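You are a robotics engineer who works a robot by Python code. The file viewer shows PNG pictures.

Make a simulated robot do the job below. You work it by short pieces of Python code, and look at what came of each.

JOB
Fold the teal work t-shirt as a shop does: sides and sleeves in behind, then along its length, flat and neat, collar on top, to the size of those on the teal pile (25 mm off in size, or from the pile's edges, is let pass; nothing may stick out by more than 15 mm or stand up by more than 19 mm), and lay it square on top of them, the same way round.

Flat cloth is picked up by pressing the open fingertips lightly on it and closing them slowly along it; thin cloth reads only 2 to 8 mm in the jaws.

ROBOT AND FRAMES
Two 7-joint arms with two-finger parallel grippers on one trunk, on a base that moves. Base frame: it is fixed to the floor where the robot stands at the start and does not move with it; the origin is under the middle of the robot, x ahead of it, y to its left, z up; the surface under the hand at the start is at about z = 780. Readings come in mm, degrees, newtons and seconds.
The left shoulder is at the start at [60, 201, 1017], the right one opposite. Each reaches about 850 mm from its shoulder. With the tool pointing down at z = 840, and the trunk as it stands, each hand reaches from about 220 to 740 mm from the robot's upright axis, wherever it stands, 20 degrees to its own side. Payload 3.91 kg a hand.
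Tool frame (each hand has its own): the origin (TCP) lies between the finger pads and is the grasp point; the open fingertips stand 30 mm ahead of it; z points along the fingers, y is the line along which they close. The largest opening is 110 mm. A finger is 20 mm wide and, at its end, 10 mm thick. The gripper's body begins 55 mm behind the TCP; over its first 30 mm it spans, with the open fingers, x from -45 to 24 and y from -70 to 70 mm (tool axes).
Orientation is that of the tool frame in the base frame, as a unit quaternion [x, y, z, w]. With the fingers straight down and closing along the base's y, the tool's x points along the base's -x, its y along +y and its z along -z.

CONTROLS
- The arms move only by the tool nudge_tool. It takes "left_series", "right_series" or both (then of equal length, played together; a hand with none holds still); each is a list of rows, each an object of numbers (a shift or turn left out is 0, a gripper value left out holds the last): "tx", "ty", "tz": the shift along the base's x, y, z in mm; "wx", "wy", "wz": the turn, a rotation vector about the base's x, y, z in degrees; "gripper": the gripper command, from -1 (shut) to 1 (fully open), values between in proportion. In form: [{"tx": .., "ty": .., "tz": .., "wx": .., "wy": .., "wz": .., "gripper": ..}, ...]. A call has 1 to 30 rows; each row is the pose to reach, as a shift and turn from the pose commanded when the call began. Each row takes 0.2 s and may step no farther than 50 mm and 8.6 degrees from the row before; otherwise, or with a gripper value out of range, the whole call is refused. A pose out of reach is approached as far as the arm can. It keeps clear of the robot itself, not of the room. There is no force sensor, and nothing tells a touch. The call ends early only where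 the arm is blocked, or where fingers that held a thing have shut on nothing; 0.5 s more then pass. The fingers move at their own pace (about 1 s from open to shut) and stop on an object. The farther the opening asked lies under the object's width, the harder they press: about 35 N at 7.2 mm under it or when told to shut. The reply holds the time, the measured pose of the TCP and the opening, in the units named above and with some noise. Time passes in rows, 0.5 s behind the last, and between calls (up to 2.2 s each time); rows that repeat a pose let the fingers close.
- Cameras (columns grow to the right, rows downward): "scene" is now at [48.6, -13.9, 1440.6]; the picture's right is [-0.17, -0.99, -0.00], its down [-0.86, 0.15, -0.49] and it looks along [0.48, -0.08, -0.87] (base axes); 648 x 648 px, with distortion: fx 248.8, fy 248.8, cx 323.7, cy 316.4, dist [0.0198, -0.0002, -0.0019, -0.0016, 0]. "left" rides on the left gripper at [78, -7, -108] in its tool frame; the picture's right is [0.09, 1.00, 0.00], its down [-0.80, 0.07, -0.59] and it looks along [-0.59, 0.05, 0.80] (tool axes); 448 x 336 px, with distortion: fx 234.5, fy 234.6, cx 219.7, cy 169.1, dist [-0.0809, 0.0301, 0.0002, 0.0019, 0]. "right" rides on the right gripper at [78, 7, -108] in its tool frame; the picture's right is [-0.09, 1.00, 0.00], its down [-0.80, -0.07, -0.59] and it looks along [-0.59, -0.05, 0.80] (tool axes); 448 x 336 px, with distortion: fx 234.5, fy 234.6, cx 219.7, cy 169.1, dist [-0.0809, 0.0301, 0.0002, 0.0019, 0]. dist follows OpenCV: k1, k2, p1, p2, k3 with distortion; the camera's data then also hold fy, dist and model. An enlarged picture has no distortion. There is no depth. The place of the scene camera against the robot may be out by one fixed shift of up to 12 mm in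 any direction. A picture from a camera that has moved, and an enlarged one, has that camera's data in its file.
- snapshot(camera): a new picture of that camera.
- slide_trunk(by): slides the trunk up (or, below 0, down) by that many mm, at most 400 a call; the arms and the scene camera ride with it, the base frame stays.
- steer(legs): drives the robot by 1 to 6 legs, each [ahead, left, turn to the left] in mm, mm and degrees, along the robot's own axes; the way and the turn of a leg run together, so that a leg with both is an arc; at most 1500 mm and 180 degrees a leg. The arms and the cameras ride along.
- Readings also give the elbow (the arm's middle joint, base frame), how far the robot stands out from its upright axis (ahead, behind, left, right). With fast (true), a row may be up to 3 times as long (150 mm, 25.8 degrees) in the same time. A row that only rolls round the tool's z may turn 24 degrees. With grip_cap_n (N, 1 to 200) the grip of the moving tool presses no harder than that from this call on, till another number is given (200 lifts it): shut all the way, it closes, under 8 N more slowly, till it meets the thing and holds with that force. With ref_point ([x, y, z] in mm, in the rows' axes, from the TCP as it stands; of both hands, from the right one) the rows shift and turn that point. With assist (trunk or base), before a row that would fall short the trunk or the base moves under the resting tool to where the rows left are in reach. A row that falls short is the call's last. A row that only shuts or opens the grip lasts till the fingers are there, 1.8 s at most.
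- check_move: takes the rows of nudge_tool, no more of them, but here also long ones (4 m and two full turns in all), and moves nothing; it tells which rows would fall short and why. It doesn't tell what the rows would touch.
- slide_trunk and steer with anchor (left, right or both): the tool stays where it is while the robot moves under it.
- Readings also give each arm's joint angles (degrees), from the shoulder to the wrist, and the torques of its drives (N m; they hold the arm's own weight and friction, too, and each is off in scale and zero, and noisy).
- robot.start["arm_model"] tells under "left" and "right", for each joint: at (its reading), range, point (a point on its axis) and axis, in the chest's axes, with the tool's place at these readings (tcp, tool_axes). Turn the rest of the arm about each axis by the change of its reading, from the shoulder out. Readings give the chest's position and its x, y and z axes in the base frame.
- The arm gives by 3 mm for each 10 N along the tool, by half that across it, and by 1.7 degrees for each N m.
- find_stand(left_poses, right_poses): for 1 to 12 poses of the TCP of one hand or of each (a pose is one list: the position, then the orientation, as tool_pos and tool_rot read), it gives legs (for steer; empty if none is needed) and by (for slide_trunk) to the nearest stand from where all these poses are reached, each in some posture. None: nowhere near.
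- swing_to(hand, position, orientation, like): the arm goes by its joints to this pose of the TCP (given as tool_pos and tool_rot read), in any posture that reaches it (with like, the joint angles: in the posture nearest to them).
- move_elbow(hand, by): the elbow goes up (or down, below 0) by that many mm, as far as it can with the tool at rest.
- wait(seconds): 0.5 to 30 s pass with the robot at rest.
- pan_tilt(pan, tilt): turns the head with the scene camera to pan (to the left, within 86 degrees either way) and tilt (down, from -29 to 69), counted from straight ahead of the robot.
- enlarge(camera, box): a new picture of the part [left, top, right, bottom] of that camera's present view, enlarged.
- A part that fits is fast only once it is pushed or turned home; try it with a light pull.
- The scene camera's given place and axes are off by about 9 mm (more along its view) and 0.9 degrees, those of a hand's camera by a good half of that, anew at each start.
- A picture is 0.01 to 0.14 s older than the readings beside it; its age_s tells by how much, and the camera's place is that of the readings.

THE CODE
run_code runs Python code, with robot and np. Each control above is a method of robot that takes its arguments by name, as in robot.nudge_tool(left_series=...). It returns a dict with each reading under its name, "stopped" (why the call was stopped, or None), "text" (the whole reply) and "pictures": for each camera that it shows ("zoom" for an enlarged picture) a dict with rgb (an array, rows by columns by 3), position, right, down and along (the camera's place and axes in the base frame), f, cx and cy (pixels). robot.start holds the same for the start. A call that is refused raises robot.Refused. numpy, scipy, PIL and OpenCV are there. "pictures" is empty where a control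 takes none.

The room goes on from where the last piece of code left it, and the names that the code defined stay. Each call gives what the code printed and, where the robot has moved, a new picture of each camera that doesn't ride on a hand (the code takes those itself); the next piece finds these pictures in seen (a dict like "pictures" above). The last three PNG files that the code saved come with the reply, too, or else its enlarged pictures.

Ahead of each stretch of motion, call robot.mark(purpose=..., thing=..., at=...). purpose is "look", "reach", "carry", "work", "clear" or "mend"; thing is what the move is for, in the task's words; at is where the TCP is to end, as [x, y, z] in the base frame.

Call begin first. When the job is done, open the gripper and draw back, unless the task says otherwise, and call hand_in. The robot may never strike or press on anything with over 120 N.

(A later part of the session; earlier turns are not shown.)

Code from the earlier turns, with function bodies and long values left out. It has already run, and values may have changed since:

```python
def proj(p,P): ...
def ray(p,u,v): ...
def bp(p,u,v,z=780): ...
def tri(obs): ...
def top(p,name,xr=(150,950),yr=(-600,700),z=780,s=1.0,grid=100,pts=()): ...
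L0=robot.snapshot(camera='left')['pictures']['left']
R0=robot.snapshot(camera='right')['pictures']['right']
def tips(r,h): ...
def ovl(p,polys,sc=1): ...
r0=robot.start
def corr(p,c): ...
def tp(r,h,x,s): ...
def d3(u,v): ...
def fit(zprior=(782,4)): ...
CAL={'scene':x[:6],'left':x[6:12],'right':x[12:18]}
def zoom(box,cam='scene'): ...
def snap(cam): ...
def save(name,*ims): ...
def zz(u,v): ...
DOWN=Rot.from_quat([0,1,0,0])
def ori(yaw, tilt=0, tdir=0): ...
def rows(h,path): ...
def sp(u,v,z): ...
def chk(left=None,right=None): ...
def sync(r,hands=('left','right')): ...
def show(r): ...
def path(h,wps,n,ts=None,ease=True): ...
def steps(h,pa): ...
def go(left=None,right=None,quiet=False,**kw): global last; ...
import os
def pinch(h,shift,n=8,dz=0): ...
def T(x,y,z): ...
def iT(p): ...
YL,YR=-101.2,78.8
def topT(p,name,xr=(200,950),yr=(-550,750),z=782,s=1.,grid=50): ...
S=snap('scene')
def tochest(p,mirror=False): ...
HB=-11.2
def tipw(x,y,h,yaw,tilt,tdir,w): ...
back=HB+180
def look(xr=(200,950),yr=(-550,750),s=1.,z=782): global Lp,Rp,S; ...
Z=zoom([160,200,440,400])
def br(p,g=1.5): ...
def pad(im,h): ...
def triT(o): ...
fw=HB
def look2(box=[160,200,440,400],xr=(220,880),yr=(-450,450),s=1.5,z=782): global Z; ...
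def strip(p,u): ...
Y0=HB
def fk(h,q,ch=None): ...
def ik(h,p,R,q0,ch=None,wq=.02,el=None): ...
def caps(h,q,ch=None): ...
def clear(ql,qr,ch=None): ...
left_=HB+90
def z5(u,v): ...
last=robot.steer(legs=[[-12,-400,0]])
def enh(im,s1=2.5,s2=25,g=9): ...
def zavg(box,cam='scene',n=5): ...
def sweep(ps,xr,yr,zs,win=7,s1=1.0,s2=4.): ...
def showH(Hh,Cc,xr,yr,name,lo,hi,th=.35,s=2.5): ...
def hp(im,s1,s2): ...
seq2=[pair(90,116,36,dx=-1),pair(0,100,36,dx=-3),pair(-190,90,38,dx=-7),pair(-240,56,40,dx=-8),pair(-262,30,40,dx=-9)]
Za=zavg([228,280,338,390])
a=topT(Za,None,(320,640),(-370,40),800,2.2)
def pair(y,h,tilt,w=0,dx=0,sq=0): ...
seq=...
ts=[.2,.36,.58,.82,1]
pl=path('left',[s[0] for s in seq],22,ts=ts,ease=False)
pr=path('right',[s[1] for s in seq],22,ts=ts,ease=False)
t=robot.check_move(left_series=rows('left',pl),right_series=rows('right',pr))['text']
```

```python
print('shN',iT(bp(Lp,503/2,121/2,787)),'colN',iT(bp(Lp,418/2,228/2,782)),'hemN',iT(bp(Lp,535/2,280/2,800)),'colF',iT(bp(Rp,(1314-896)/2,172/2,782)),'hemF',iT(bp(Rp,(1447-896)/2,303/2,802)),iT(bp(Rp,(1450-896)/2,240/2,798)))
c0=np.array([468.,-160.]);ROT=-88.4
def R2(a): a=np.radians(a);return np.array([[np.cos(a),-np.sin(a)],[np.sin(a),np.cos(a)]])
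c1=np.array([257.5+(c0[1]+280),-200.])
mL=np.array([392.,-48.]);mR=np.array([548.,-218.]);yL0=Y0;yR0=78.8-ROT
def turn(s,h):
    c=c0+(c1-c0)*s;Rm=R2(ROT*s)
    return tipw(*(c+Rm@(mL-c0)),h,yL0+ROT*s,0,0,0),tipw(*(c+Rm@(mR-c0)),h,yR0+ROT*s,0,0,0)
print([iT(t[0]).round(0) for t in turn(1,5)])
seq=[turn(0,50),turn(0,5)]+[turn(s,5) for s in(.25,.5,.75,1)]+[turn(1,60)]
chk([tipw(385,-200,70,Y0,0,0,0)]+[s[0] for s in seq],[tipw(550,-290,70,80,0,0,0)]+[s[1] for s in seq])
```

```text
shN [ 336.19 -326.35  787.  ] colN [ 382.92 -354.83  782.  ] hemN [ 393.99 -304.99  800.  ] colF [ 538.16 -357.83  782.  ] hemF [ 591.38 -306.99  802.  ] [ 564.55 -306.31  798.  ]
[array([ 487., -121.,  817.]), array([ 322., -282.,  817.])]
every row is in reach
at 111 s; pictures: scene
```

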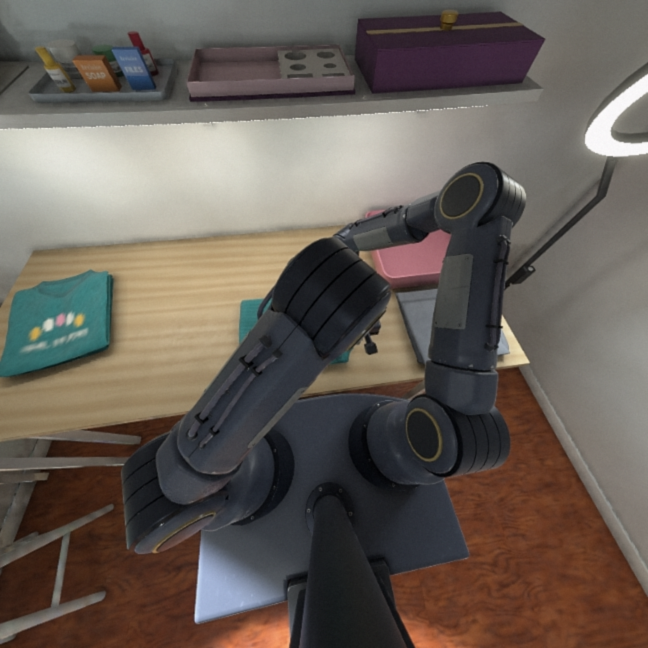

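```python
c1=np.array([369.5,-200.]);mR=np.array([548.,-212.])
pL=turn(0,105)[0]
q0=np.array(last['left_joint angles'])
for g in([-15,25,-5,120,-10,30,10],[-5,30,15,120,-30,35,10],[-25,30,-10,115,0,35,20]):
    q1,e=ik('left',pL[0],pL[1],g);F=[fk('left',q0+s*(q1-q0)) for s in np.linspace(0,1,11)]
    print(q1.round(0),round(e,2),'el',iT(F[-1][2][3]).round(0),'tips',[tuple(iT(t+30*Rt[:,2]).round(0).astype(int).tolist()) for t,Rt,P in F[::2]],min(clear(q0+s*(q1-q0),last['right_joint angles']) for s in np.linspace(0,1,11)))
```

```text
[-26.  36. -21. 124. -18.  26.  24.] 0.0 el [ 269.    6. 1404.] tips [(376, -344, 841), (402, -282, 856), (416, -219, 867), (419, -157, 875), (410, -99, 882), (392, -48, 887)] 7.169410130281676
[-14.  34.  -6. 124. -35.  29.  39.] 0.01 el [ 274.   48. 1395.] tips [(376, -344, 841), (396, -280, 852), (406, -217, 862), (409, -157, 871), (404, -100, 879), (392, -48, 887)] 10.986445277875958
[-28.  37. -24. 124. -14.  25.  20.] 0.0 el [ 268.   -3. 1405.] tips [(376, -344, 841), (403, -283, 856), (418, -219, 867), (420, -157, 876), (411, -99, 882), (392, -48, 887)] 6.704591479430704
at 111 s; pictures: none, as the robot has not moved
```

```python
robot.mark(purpose='reach',thing='folded teal t-shirt, to turn it to the table edge',at=[float(a) for a in turn(0,8)[1][0]])
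wp=[tipw(556,-300,66,78,0,0,8),turn(0,55)[1]]
try: go(None,path('right',wp,13,ts=[.5,1]),quiet=True)
except robot.Refused as e:
    print(e);go(None,path('right',wp,26,ts=[.5,1]),quiet=True)
pL=turn(0,80)[0]
q1,e=ik('left',pL[0],pL[1],[-5,30,15,120,-30,35,10])
last=robot.swing_to(hand='left',position=[float(a) for a in pL[0]],orientation=[float(a) for a in pL[1].as_quat()],like=[float(a) for a in q1]);sync(last,['left']);show(last)
look2(box=[228,270,368,400],xr=(280,680),yr=(-420,60),s=2.2,z=797)
```

```text
row 1 steps farther than a row can; nothing moved
t 119.6 stopped None base [-10.6, -211.8, -10.1] chest [-6.6, -212.8, 1117.8]
left [375.4, -123.5, 891.7] err [0. 0. 0.] w 17.9 q [-16.0, 39.3, -10.7, 124.3, -35.0, 23.4, 39.4] tq [-3.9, -10.92, 0.89, -2.14, -0.01, -0.07, 0.02] el [294.0, -28.0, 1384.0]
right [496.6, -313.3, 867.3] err [0.21 1.1  0.3 ] w 0.0 q [4.0, 72.0, 39.4, 81.0, -67.7, 64.3, -115.9] tq [-9.18, -11.69, 4.24, -1.74, 0.0, 0.0, 0.0] el [320.0, -534.0, 1208.0]
at 120 s; pictures: scene, a.png, top.png
```

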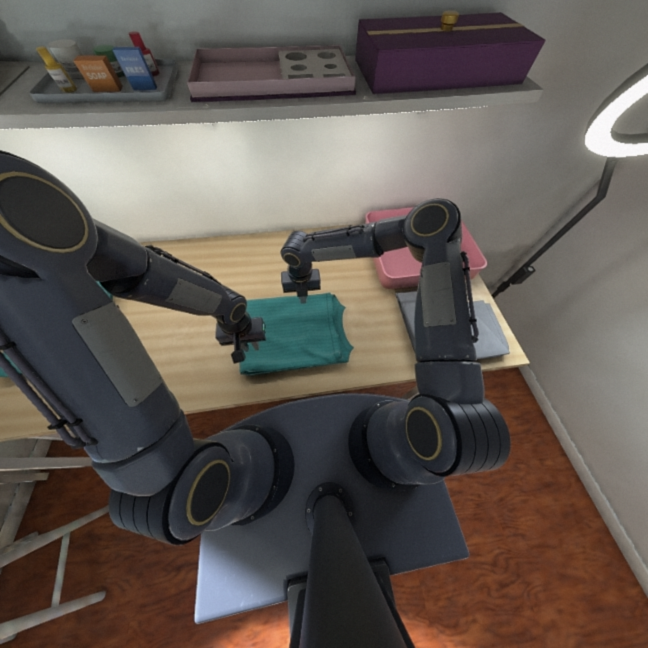

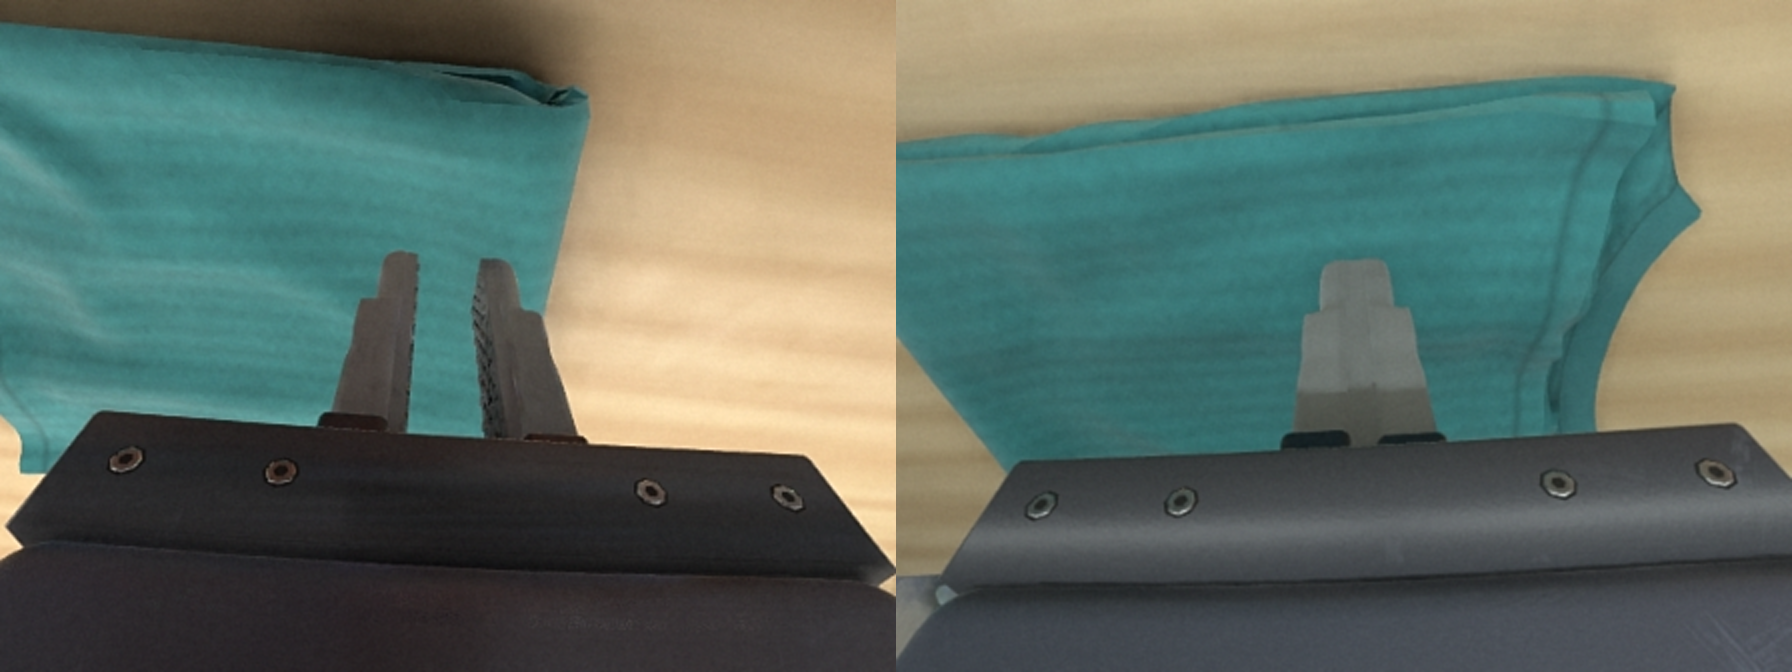

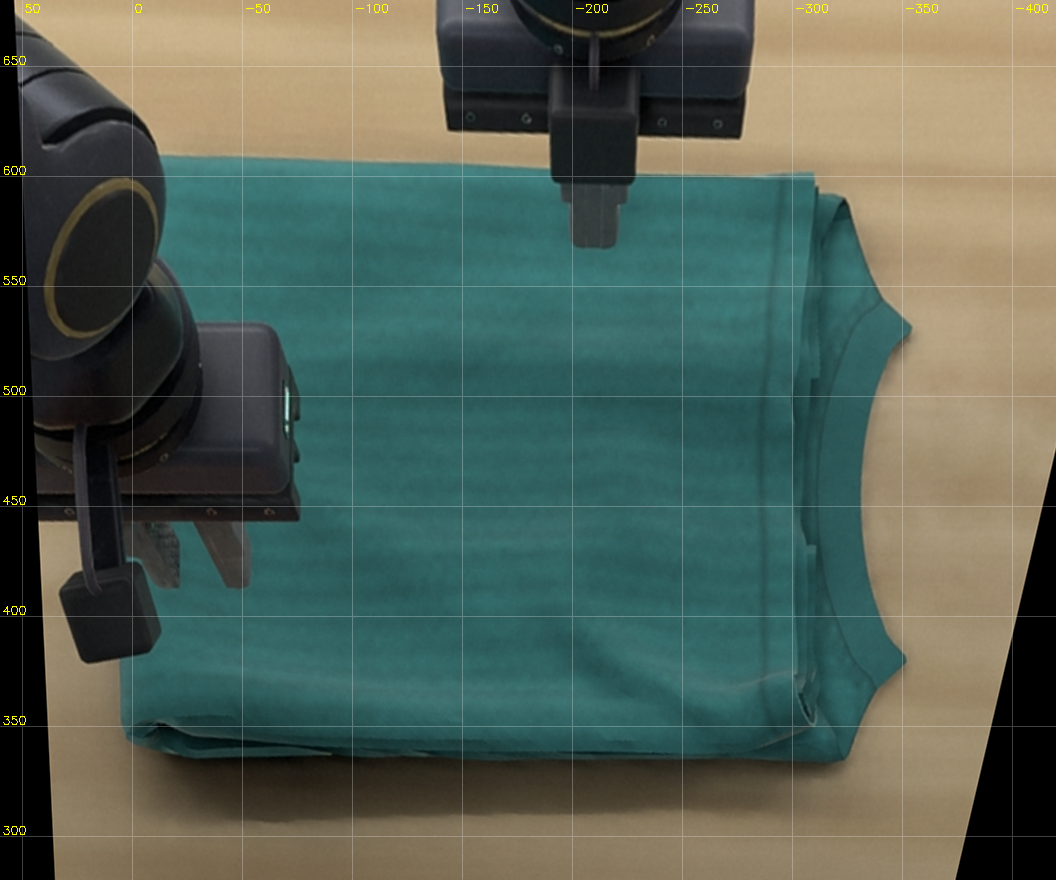

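```python
def turn(s,hl,hr=None):
    c=c0+(c1-c0)*s;Rm=R2(ROT*s);hr=hl if hr is None else hr
    return tipw(*(c+Rm@(mL-c0)),hl,yL0+ROT*s,0,0,18),tipw(*(c+Rm@(mR-c0)),hr,yR0+ROT*s,0,0,0)
a=turn(0,6,7)
go(path('left',[turn(0,25)[0],a[0]],8,ts=[.6,1]),path('right',[turn(0,22)[1],a[1]],8,ts=[.6,1]))
```

```text
t 121.6 stopped None base [-10.6, -211.8, -10.1] chest [-6.9, -213.0, 1118.1]
left [374.8, -122.8, 819.6] err [-0.41  0.43  1.6 ] w 17.9 q [-17.4, 54.0, -17.3, 121.7, -37.7, 9.9, 43.0] tq [-3.5, -11.92, 0.03, -0.86, 0.03, -0.01, -0.01] el [341.0, -79.0, 1333.0]
right [497.2, -313.4, 820.3] err [0.81 1.   1.3 ] w 0.0 q [4.1, 77.0, 36.0, 79.0, -70.3, 60.0, -115.5] tq [-8.64, -11.1, 3.55, -1.37, 0.03, 0.05, -0.03] el [329.0, -527.0, 1182.0]
at 122 s; pictures: scene
```

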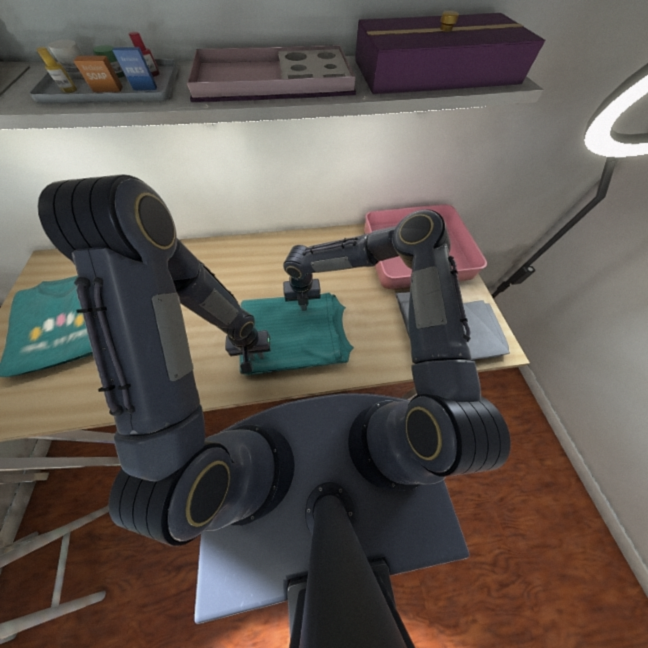

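```python
robot.mark(purpose='work',thing='folded teal t-shirt, turned to the table edge',at=[float(a) for a in turn(1,8)[1][0]])
def es(n): s=np.arange(1,n+1)/n;return .6*s+.4*(3*s**2-2*s**3)
seq=[turn(.33*s,5.6,6.4) for s in es(10)]
go([s[0] for s in seq],[s[1] for s in seq])
look2(box=[218,260,378,420],xr=(200,700),yr=(-460,80),s=1.8,z=797)
```

```text
t 124.0 stopped None base [-10.6, -211.8, -10.1] chest [-7.1, -212.8, 1117.6]
left [407.4, -119.9, 819.4] err [-0.81  0.03  1.8 ] w 17.9 q [-7.1, 52.8, -7.9, 115.7, -48.6, 18.4, 19.4] tq [-3.52, -12.44, 1.39, -2.0, -0.13, -0.2, -0.06] el [355.0, -34.0, 1321.0]
right [421.9, -344.6, 819.9] err [1.07 1.33 1.5 ] w 0.0 q [7.6, 67.9, 30.6, 99.0, -74.0, 50.7, -76.1] tq [-6.96, -9.76, 2.87, -0.47, 0.23, 0.19, -0.03] el [305.0, -557.0, 1223.0]
at 124 s; pictures: scene, a.png, top.png
```

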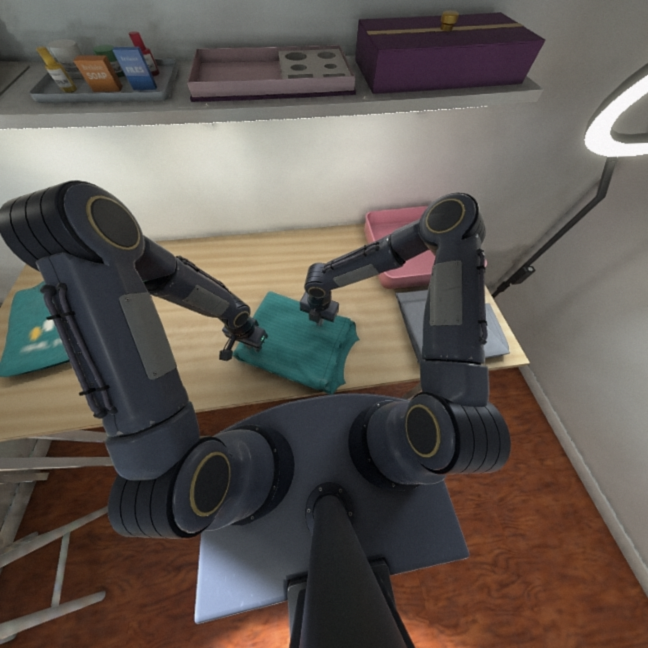

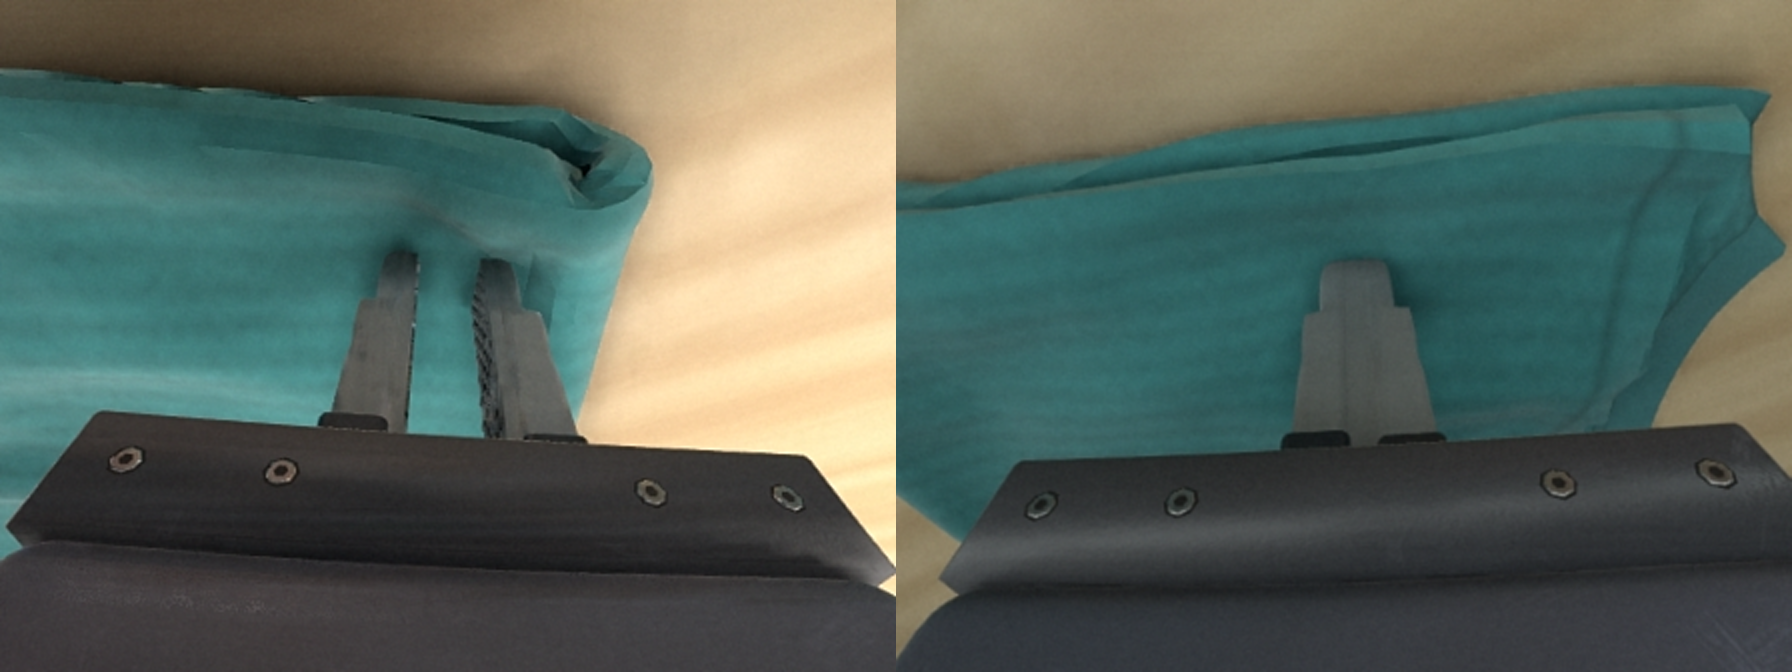

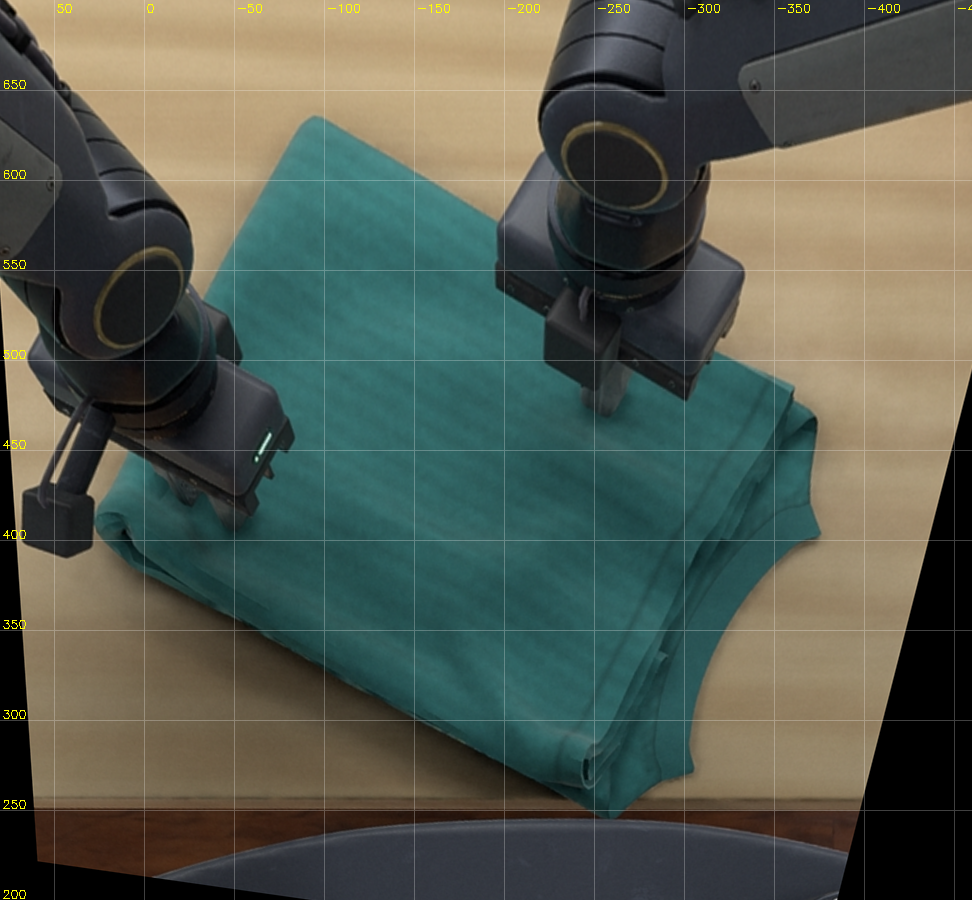

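```python
seq=[turn(.33+.67*s,5.6,6.4) for s in es(17)]
pl,pr=[s[0] for s in seq],[s[1] for s in seq]
t=robot.check_move(left_series=rows('left',pl),right_series=rows('right',pr))['text'];print(t)
if 'every row' in t:
    go(pl,pr);look2(box=[218,260,378,420],xr=(150,650),yr=(-460,80),s=1.8,z=797)
```

```text
every row is in reach
t 128.1 stopped None base [-10.6, -211.8, -10.1] chest [-7.0, -212.9, 1118.1]
left [446.6, -211.6, 819.4] err [-0.12  0.1   1.8 ] w 17.9 q [-2.2, 61.4, 12.4, 100.6, -57.9, 37.2, -27.8] tq [-5.43, -13.8, 3.43, -1.59, 0.03, -0.37, -0.01] el [385.0, -33.0, 1274.0]
right [259.6, -337.5, 820.1] err [0.6  0.67 1.7 ] w 0.0 q [1.8, 62.1, 23.0, 130.5, -97.9, 40.3, 22.9] tq [-5.83, -7.24, 2.16, 0.64, 0.3, -0.11, -0.05] el [297.0, -536.0, 1263.0]
at 130 s; pictures: scene, a.png, top.png
```

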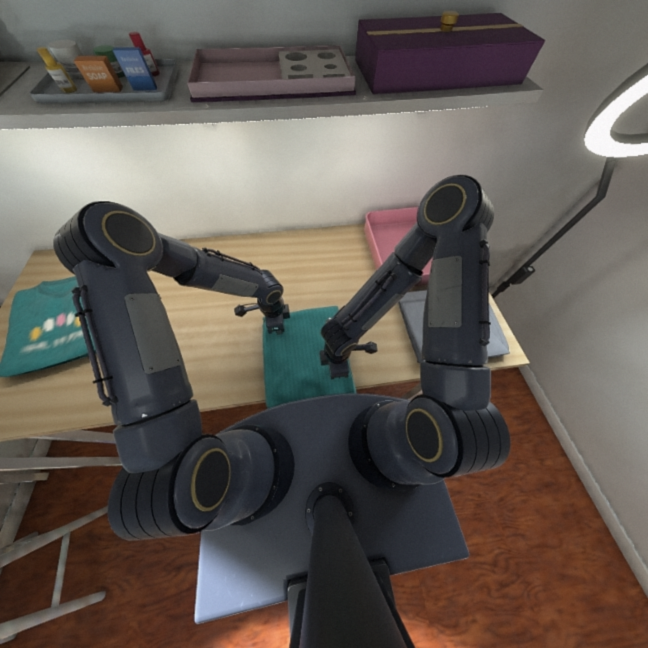

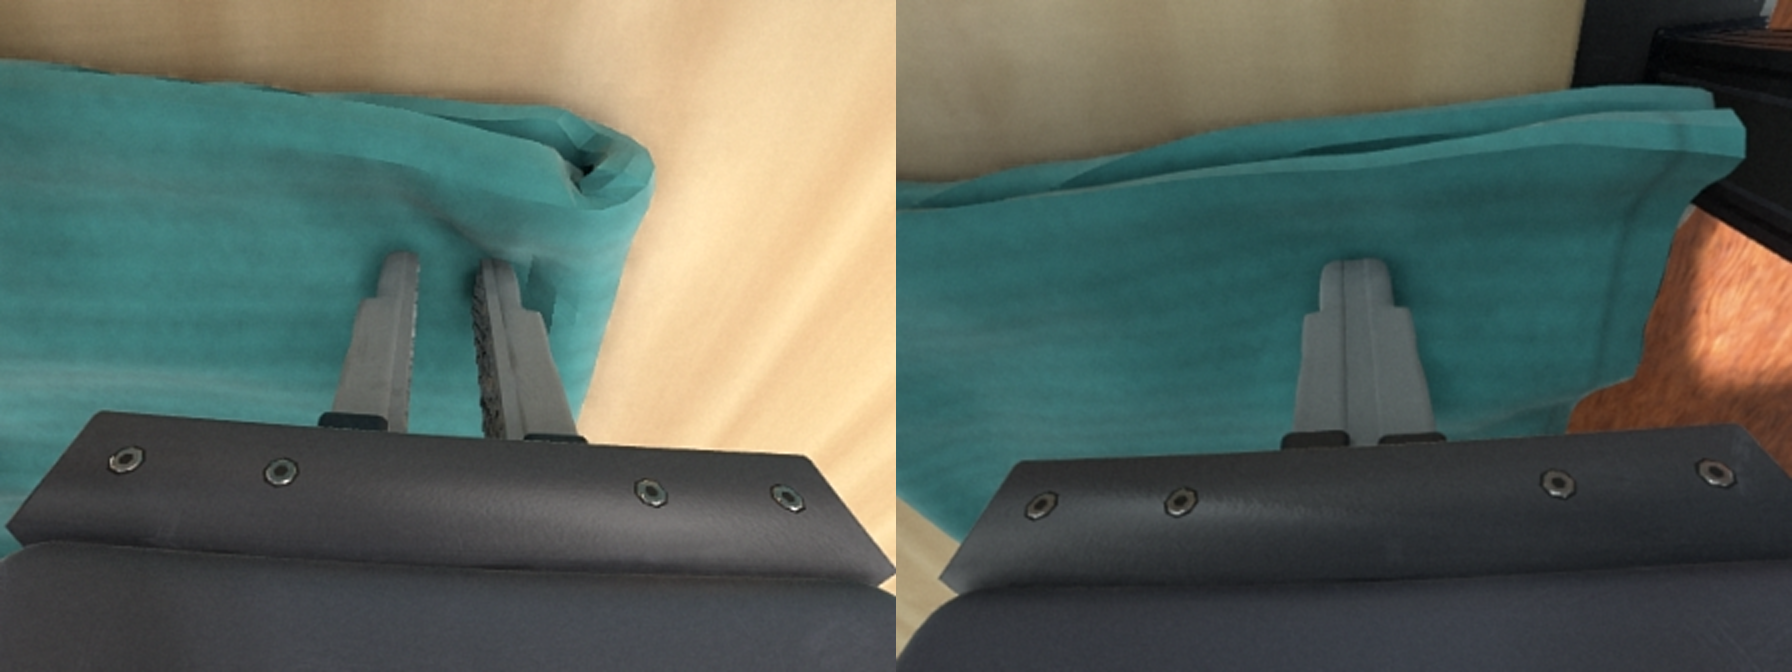

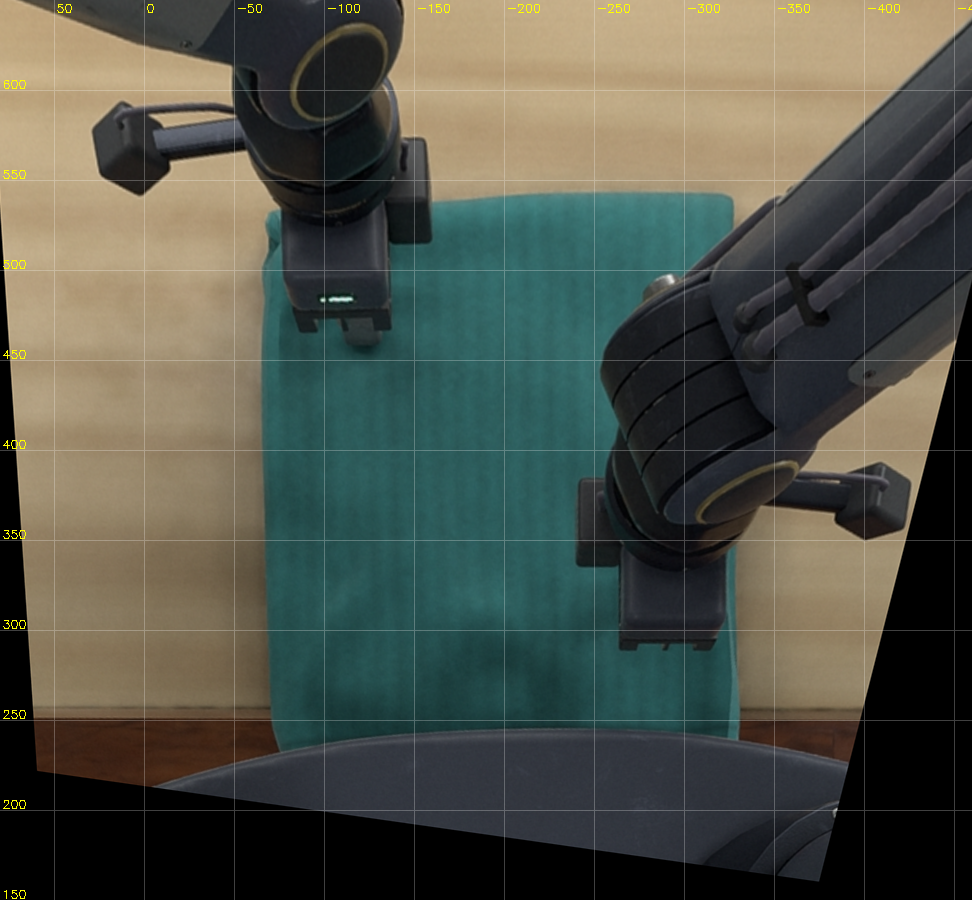

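```python
print('floor seen to',[iT(bp(S,u,647,0)).round(0) for u in(150,280,420,560)])
def camat(h,p,R):
    q=dict(L0 if h=='left' else R0);M=R.as_matrix()@DOWN.as_matrix().T
    q['position']=p+M@(q['position']-np.array(r0[h+'_tool_pos']))
    for k in('right','down','along'): q[k]=M@q[k]
    return corr(q,CAL[h])
old=camat('left',np.array([463.4,235.1,821.3]),ori(YL,40,back));oldR=camat('right',np.array([418.4,-289.6,822.1]),ori(YR,40,back))
print('rear wall foot',[iT(bp(old,u/2,v/2,0)).round(0) for u,v in[(170,10),(195,190),(250,380),(285,400)]],iT(bp(oldR,(1600-896)/2,120/2,0)).round(0))
def chest_at(x,y,hd=0,z=1117.):
    a=np.radians(HB+hd);return T(x,y,z),np.array([[np.cos(a),np.sin(a),0],[-np.sin(a),np.cos(a),0],[0,0,1]])
def clampP(x,h,tilt,w,yl=-102,yr=-293): return tipw(x,yl,h,YL,tilt,fw,w),tipw(x,yr,h,YR,tilt,fw,w)
for bx in(-250,-320,-400):
  for tilt in(55,70):
    a=clampP(249,3,tilt,0);ch=chest_at(bx,-198,1)
    o=[]
    for h,p,g in(('left',a[0],[10,70,10,110,-20,-70,-80]),('right',a[1],[10,70,10,110,-20,-70,-80]),('right',a[1],[10,70,20,110,-140,70,70])):
        q,e=ik(h,p[0],p[1],g,ch);o.append((q.round(0).tolist(),round(e,1)))
    print(bx,tilt,*o,sep='\n   ')
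```

```text
floor seen to [array([-438.,  546.,    0.]), array([-517.,   42.,    0.]), array([-595., -507.,    0.]), array([ -665., -1053.,     0.])]
rear wall foot [array([-1547.,   308.,     0.]), array([-1641.,  -380.,    -0.]), array([-1464., -1407.,     0.]), array([-1121., -1323.,     0.])] [-1610.   206.     0.]
-250
   55
   ([-7.0, 77.0, 1.0, 118.0, 18.0, -71.0, -110.0], np.float64(0.0))
   ([-5.0, 76.0, 1.0, 119.0, 18.0, -72.0, -109.0], np.float64(0.0))
   ([-1.0, 76.0, 5.0, 119.0, -163.0, 74.0, 66.0], np.float64(0.0))
-250
   70
   ([-2.0, 88.0, 2.0, 114.0, 8.0, -93.0, -110.0], np.float64(0.0))
   ([-0.0, 87.0, 2.0, 115.0, 8.0, -94.0, -109.0], np.float64(0.0))
   ([-14.0, 88.0, -9.0, 115.0, -163.0, 91.0, 85.0], np.float64(0.0))
-320
   55
   ([-8.0, 75.0, -1.0, 106.0, 19.0, -57.0, -112.0], np.float64(0.0))
   ([-6.0, 74.0, -2.0, 107.0, 19.0, -59.0, -111.0], np.float64(0.0))
   ([4.0, 75.0, 9.0, 107.0, -162.0, 62.0, 57.0], np.float64(0.0))
-320
   70
   ([-2.0, 84.0, 2.0, 104.0, 9.0, -79.0, -112.0], np.float64(0.0))
   ([-0.0, 84.0, 1.0, 105.0, 9.0, -80.0, -111.0], np.float64(0.0))
   ([-16.0, 86.0, -14.0, 105.0, -163.0, 77.0, 86.0], np.float64(0.0))
-400
   55
   ([-10.0, 77.0, -6.0, 90.0, 22.0, -43.0, -113.0], np.float64(0.0))
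   ([-8.0, 76.0, -6.0, 92.0, 21.0, -44.0, -112.0], np.float64(0.0))
   ([4.0, 76.0, 9.0, 92.0, -159.0, 48.0, 51.0], np.float64(0.0))
-400
   70
   ([-2.0, 84.0, 1.0, 89.0, 9.0, -65.0, -113.0], np.float64(0.0))
   ([-1.0, 83.0, 0.0, 91.0, 9.0, -66.0, -112.0], np.float64(0.0))
   ([-17.0, 86.0, -19.0, 91.0, -163.0, 62.0, 87.0], np.float64(0.0))
at 130 s; pictures: none, as the robot has not moved
```

```python
robot.mark(purpose='reach',thing='folded teal t-shirt, overhanging collar end',at=[float(a) for a in clampP(249,3,70,0)[1][0]])
go(path('left',[tipw(475,-121,45,YL,0,0,24),tipw(425,-108,85,YL,0,0,60)],7),path('right',[tipw(321,-282,45,YR,0,0,12),tipw(345,-290,85,YR,0,0,60)],7),quiet=True)
last=robot.steer(legs=[[-315,16,0]]);sync(last);show(last)
print(iT([*last['robot x, y, heading'][:2],0]))
look2(box=[255,215,365,325],xr=(130,600),yr=(-400,0),s=2,z=790)
save('b.png',br(Z,1.3))
```

```text
t 134.8 stopped None base [-313.2, -141.7, -10.2] chest [-309.9, -141.4, 1118.0]
left [93.4, -117.4, 896.6] err [0. 0. 0.] w 60.1 q [-2.5, 45.8, 16.4, 115.0, -54.0, 39.7, -28.1] tq [-4.47, -13.98, 3.51, -1.97, 0.03, -0.05, 0.06] el [33.0, 73.0, 1343.0]
right [-20.7, -280.1, 896.2] err [0. 0. 0.] w 59.9 q [5.4, 47.0, 32.0, 130.1, -73.5, 43.9, 0.5] tq [-6.38, -7.93, 2.77, -0.54, 0.0, 0.0, 0.04] el [-65.0, -493.0, 1327.0]
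[-279.71 -199.84    0.  ]
at 135 s; pictures: scene, a.png, top.png, b.png
```

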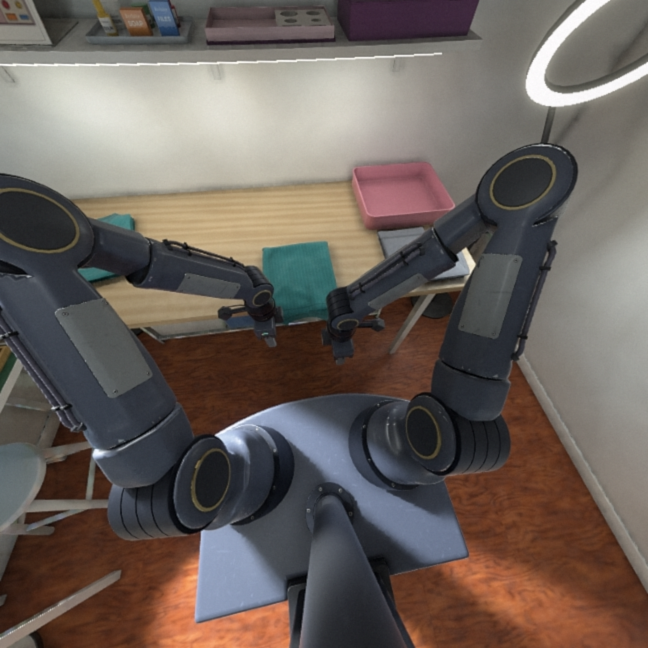

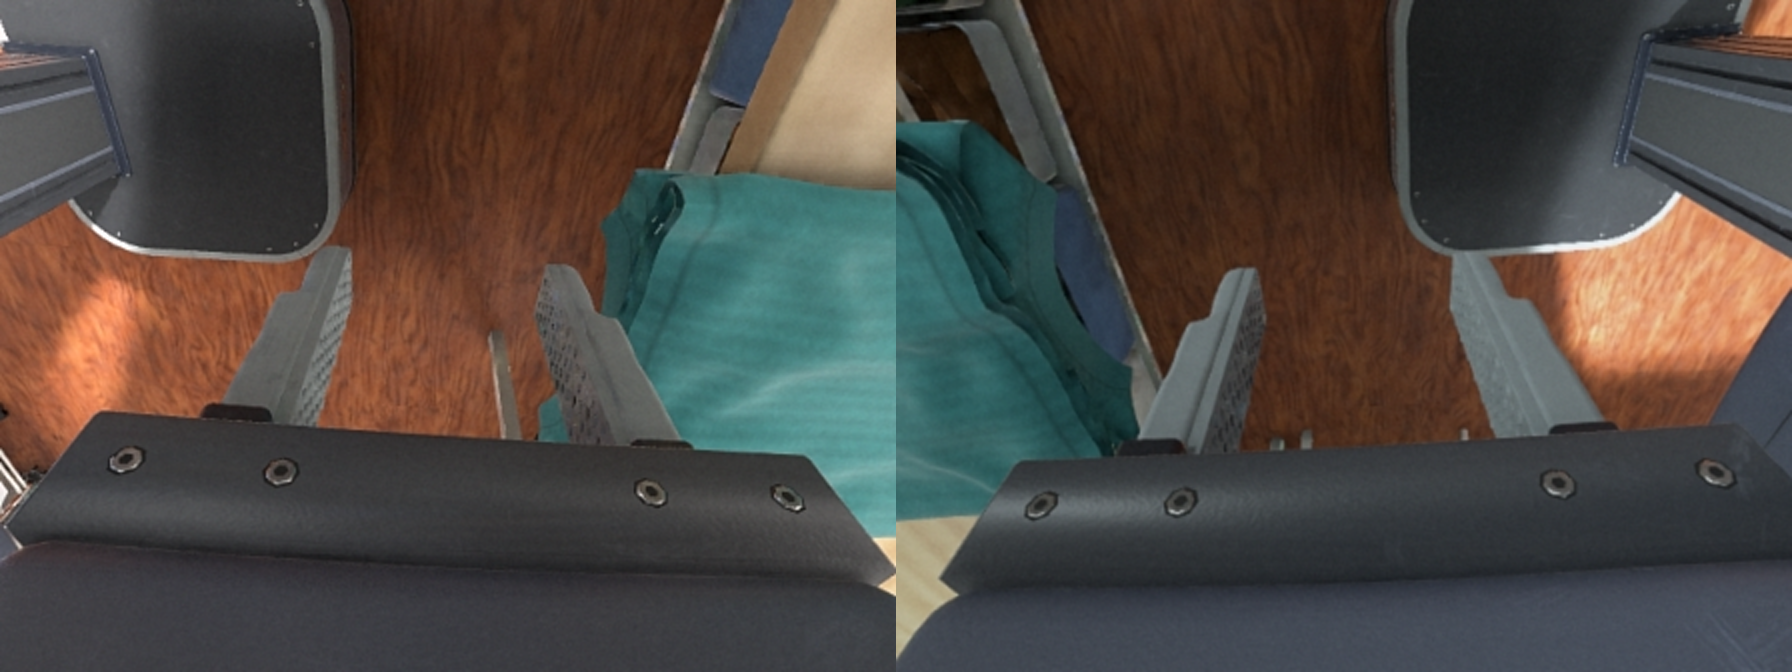

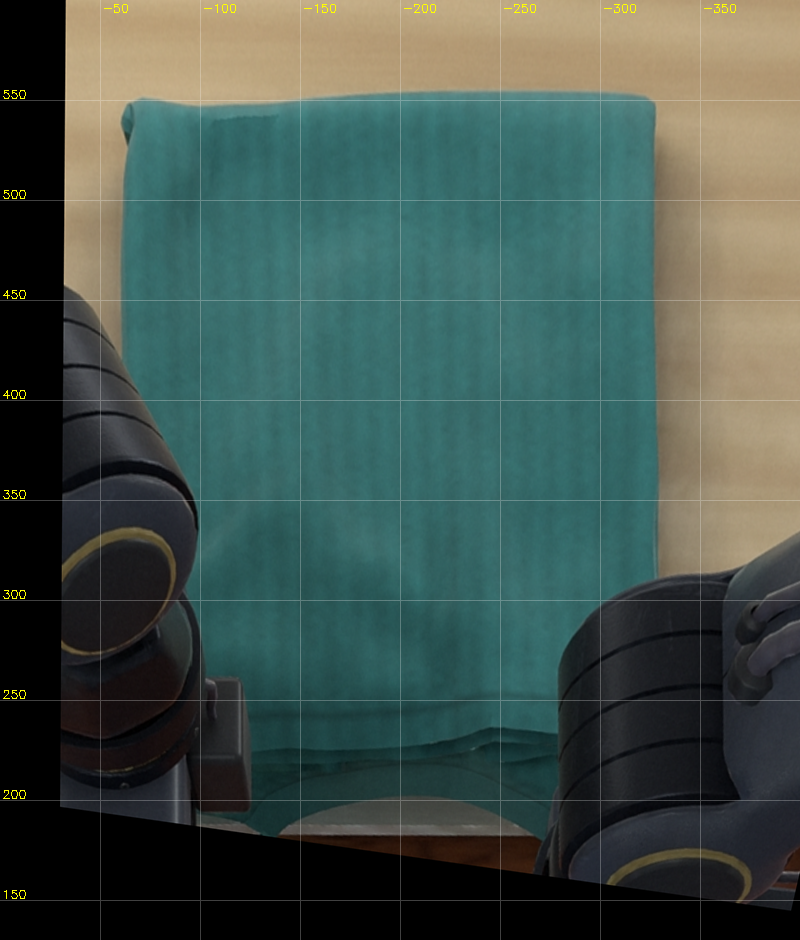

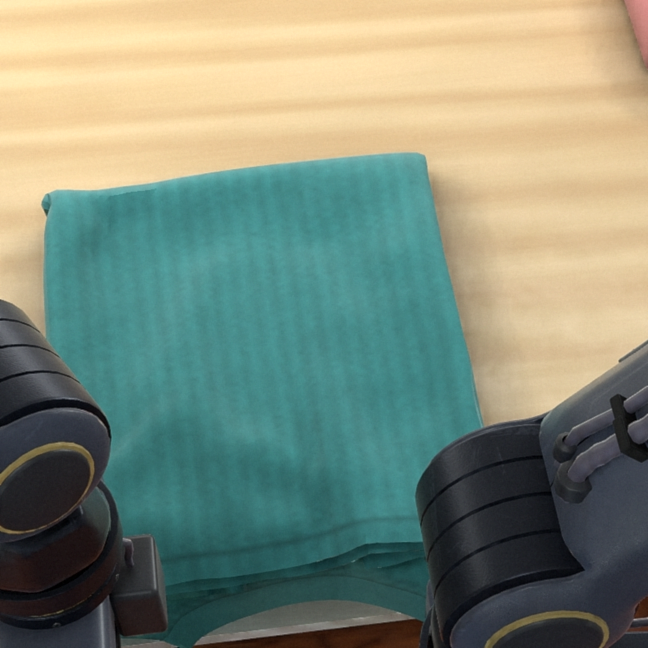

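```python
print('tipL',triT([(Lp,603/2,222/2),(Rp,(1131-896)/2,366/2)]),'tipR',triT([(Lp,540/2,405/2),(Rp,(1057-896)/2,192/2)]))
def bpy(p,u,v,y):
    r=iT(ray(p,u,v));o=iT(p['position']);return o+r*(y-o[1])/r[1]
print('shL',bpy(Lp,636/2,170/2,-64),'shR',bpy(Rp,(968-896)/2,121/2,-323),'hemL',bpy(Lp,672/2,182/2,-72))
print('rack',[iT(bp(S,u,v,z)).round(0) for z in(0,150) for u,v in[(162,339),(250,329),(150,330)]],iT(bp(Lp,690/2,90/2,0)).round(0),iT(bp(Lp,690/2,90/2,150)).round(0))
print('leg',iT(bp(S,391,352,0)).round(0))
pre=clampP(150,-5,70,90,-100,-291)
QS={}
for h,p in zip(('left','right'),pre):
    q0=np.array(last[h+'_joint angles']);q1,e=ik(h,p[0],p[1],[8,80,12,120,-5,-95,-100]);QS[h]=q1
    F=[fk(h,q0+s*(q1-q0)) for s in np.linspace(0,1,11)]
    print(h,q1.round(0),round(e,2),'el',iT(F[-1][2][3]).round(0),'tips',[tuple(iT(t+30*Rt[:,2]).round(0).astype(int).tolist()) for t,Rt,P in F])
```

```text
tipL (array([ 220.5, -130.7,  710. ]), [array([-0.3, -0.1]), array([-0.2,  0. ])]) tipR (array([ 208. , -279.3,  727.3]), [array([-0.2, -0.1]), array([-0.3,  0. ])])
shL [176.04 -64.   836.04] shR [ 242.53 -323.    725.44] hemL [200.5 -72.  816.3]
rack [array([622., 761.,   0.]), array([616., 186.,   0.]), array([702., 851.,   0.]), array([539., 667., 150.]), array([534., 148., 150.]), array([612., 748., 150.])] [ 602. -112.    0.] [527. -99. 150.]
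leg [ 315. -728.    0.]
left [   3.   96.    4.  122.    4. -108. -113.] 0.0 el [ 114.   16. 1080.] tips [(113, -97, 867), (103, -152, 841), (100, -199, 825), (106, -233, 815), (119, -254, 808), (136, -258, 800), (153, -246, 791), (166, -220, 781), (170, -184, 773), (165, -142, 771), (150, -100, 777)]
right [   4.   96.    4.  122.    5. -110. -113.] 0.0 el [ 121. -404. 1076.] tips [(33, -278, 867), (0, -220, 851), (-14, -167, 848), (-8, -123, 850), (15, -95, 849), (51, -86, 840), (89, -98, 824), (123, -130, 804), (145, -178, 785), (155, -234, 774), (150, -291, 777)]
at 135 s; pictures: none, as the robot has not moved
```

```python
def clampP(x,z,tilt,w,yl=-93,yr=-298): return tipw(x,yl,z-782,YL,tilt,fw,w),tipw(x,yr,z-782,YR,tilt,fw,w)
for tilt in(62,70,75):
    seq=[clampP(110,820,35,90),clampP(165,768,tilt,110),clampP(245,768,tilt,110),clampP(249,786,tilt,0),clampP(270,950,50,0),clampP(330,1190,30,0)]
    print(tilt,end=' ');chk([s[0] for s in seq],[s[1] for s in seq])
```

```text
62 every row is in reach
70 right hand would fall short: row 2 (row 2: the arm would meet the robot's body; short by 17.0 mm and 7.0 degrees; another posture of the arm reaches the last pose; with assist the robot looks for a place from which the rows are in reach)
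75 left hand would fall short: row 2 (row 2: the arm would meet the robot's body; short by 31.0 mm and 15.0 degrees; another posture of the arm reaches the last pose; with assist the robot looks for a place from which the rows are in reach)
right hand would fall short: row 2 (row 2: the arm would meet the robot's body; short by 40.0 mm and 19.0 degrees; another posture of the arm reaches the last pose; with assist the robot looks for a place from which the rows are in reach)
at 135 s; pictures: scene
```

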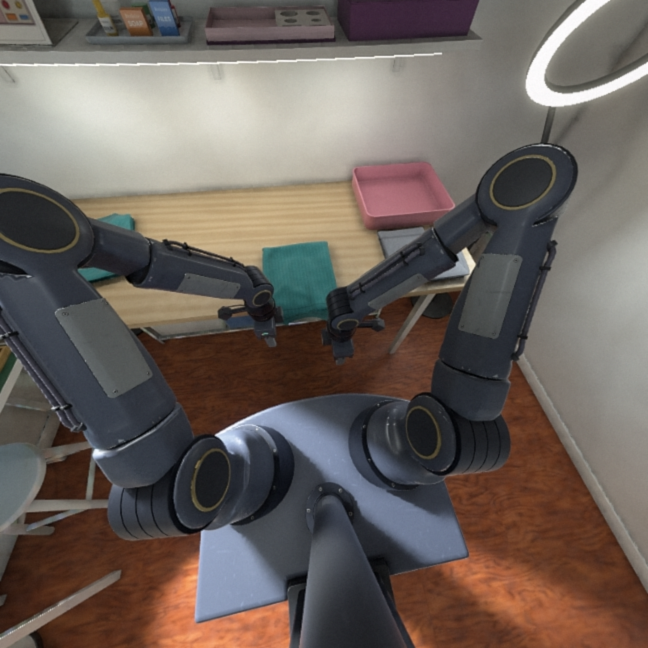

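```python
seq=[clampP(120,825,30,90),clampP(158,778,60,110)]
pl=path('left',[s[0] for s in seq],12,ts=[.5,1]);pr=path('right',[s[1] for s in seq],12,ts=[.5,1])
ext=[clampP(246,770,72,110),clampP(249,786,72,0)]
t=robot.check_move(left_series=rows('left',pl+[s[0] for s in ext]),right_series=rows('right',pr+[s[1] for s in ext]))['text'];print(t,steps('right',pr))
if 'every row' in t:
    go(pl,pr);look2(box=[245,235,365,355],xr=(130,600),yr=(-400,0),s=2,z=790);os.remove('top.png');save('b.png',br(Z,1.3))
```

```text
every row is in reach (np.float64(16.068684355111493), np.float64(5.972222222222214))
t 137.7 stopped None base [-313.4, -141.7, -10.2] chest [-310.8, -141.4, 1117.7]
left [110.3, -117.0, 793.5] err [-1.14 -0.13  0.5 ] w 107.8 q [-11.2, 86.2, -3.9, 125.6, -163.5, 90.9, 81.3] tq [-4.51, -14.07, 1.38, 1.98, 0.01, 0.97, -0.06] el [98.0, -65.0, 1161.0]
right [70.6, -317.6, 793.5] err [-1.02  0.37  0.5 ] w 107.9 q [-7.9, 86.4, -1.6, 126.0, -163.4, 93.0, 79.0] tq [-6.57, -9.26, 1.32, 1.82, -0.1, 0.66, -0.09] el [45.0, -373.0, 1154.1]
at 138 s; pictures: scene, a.png, b.png
```

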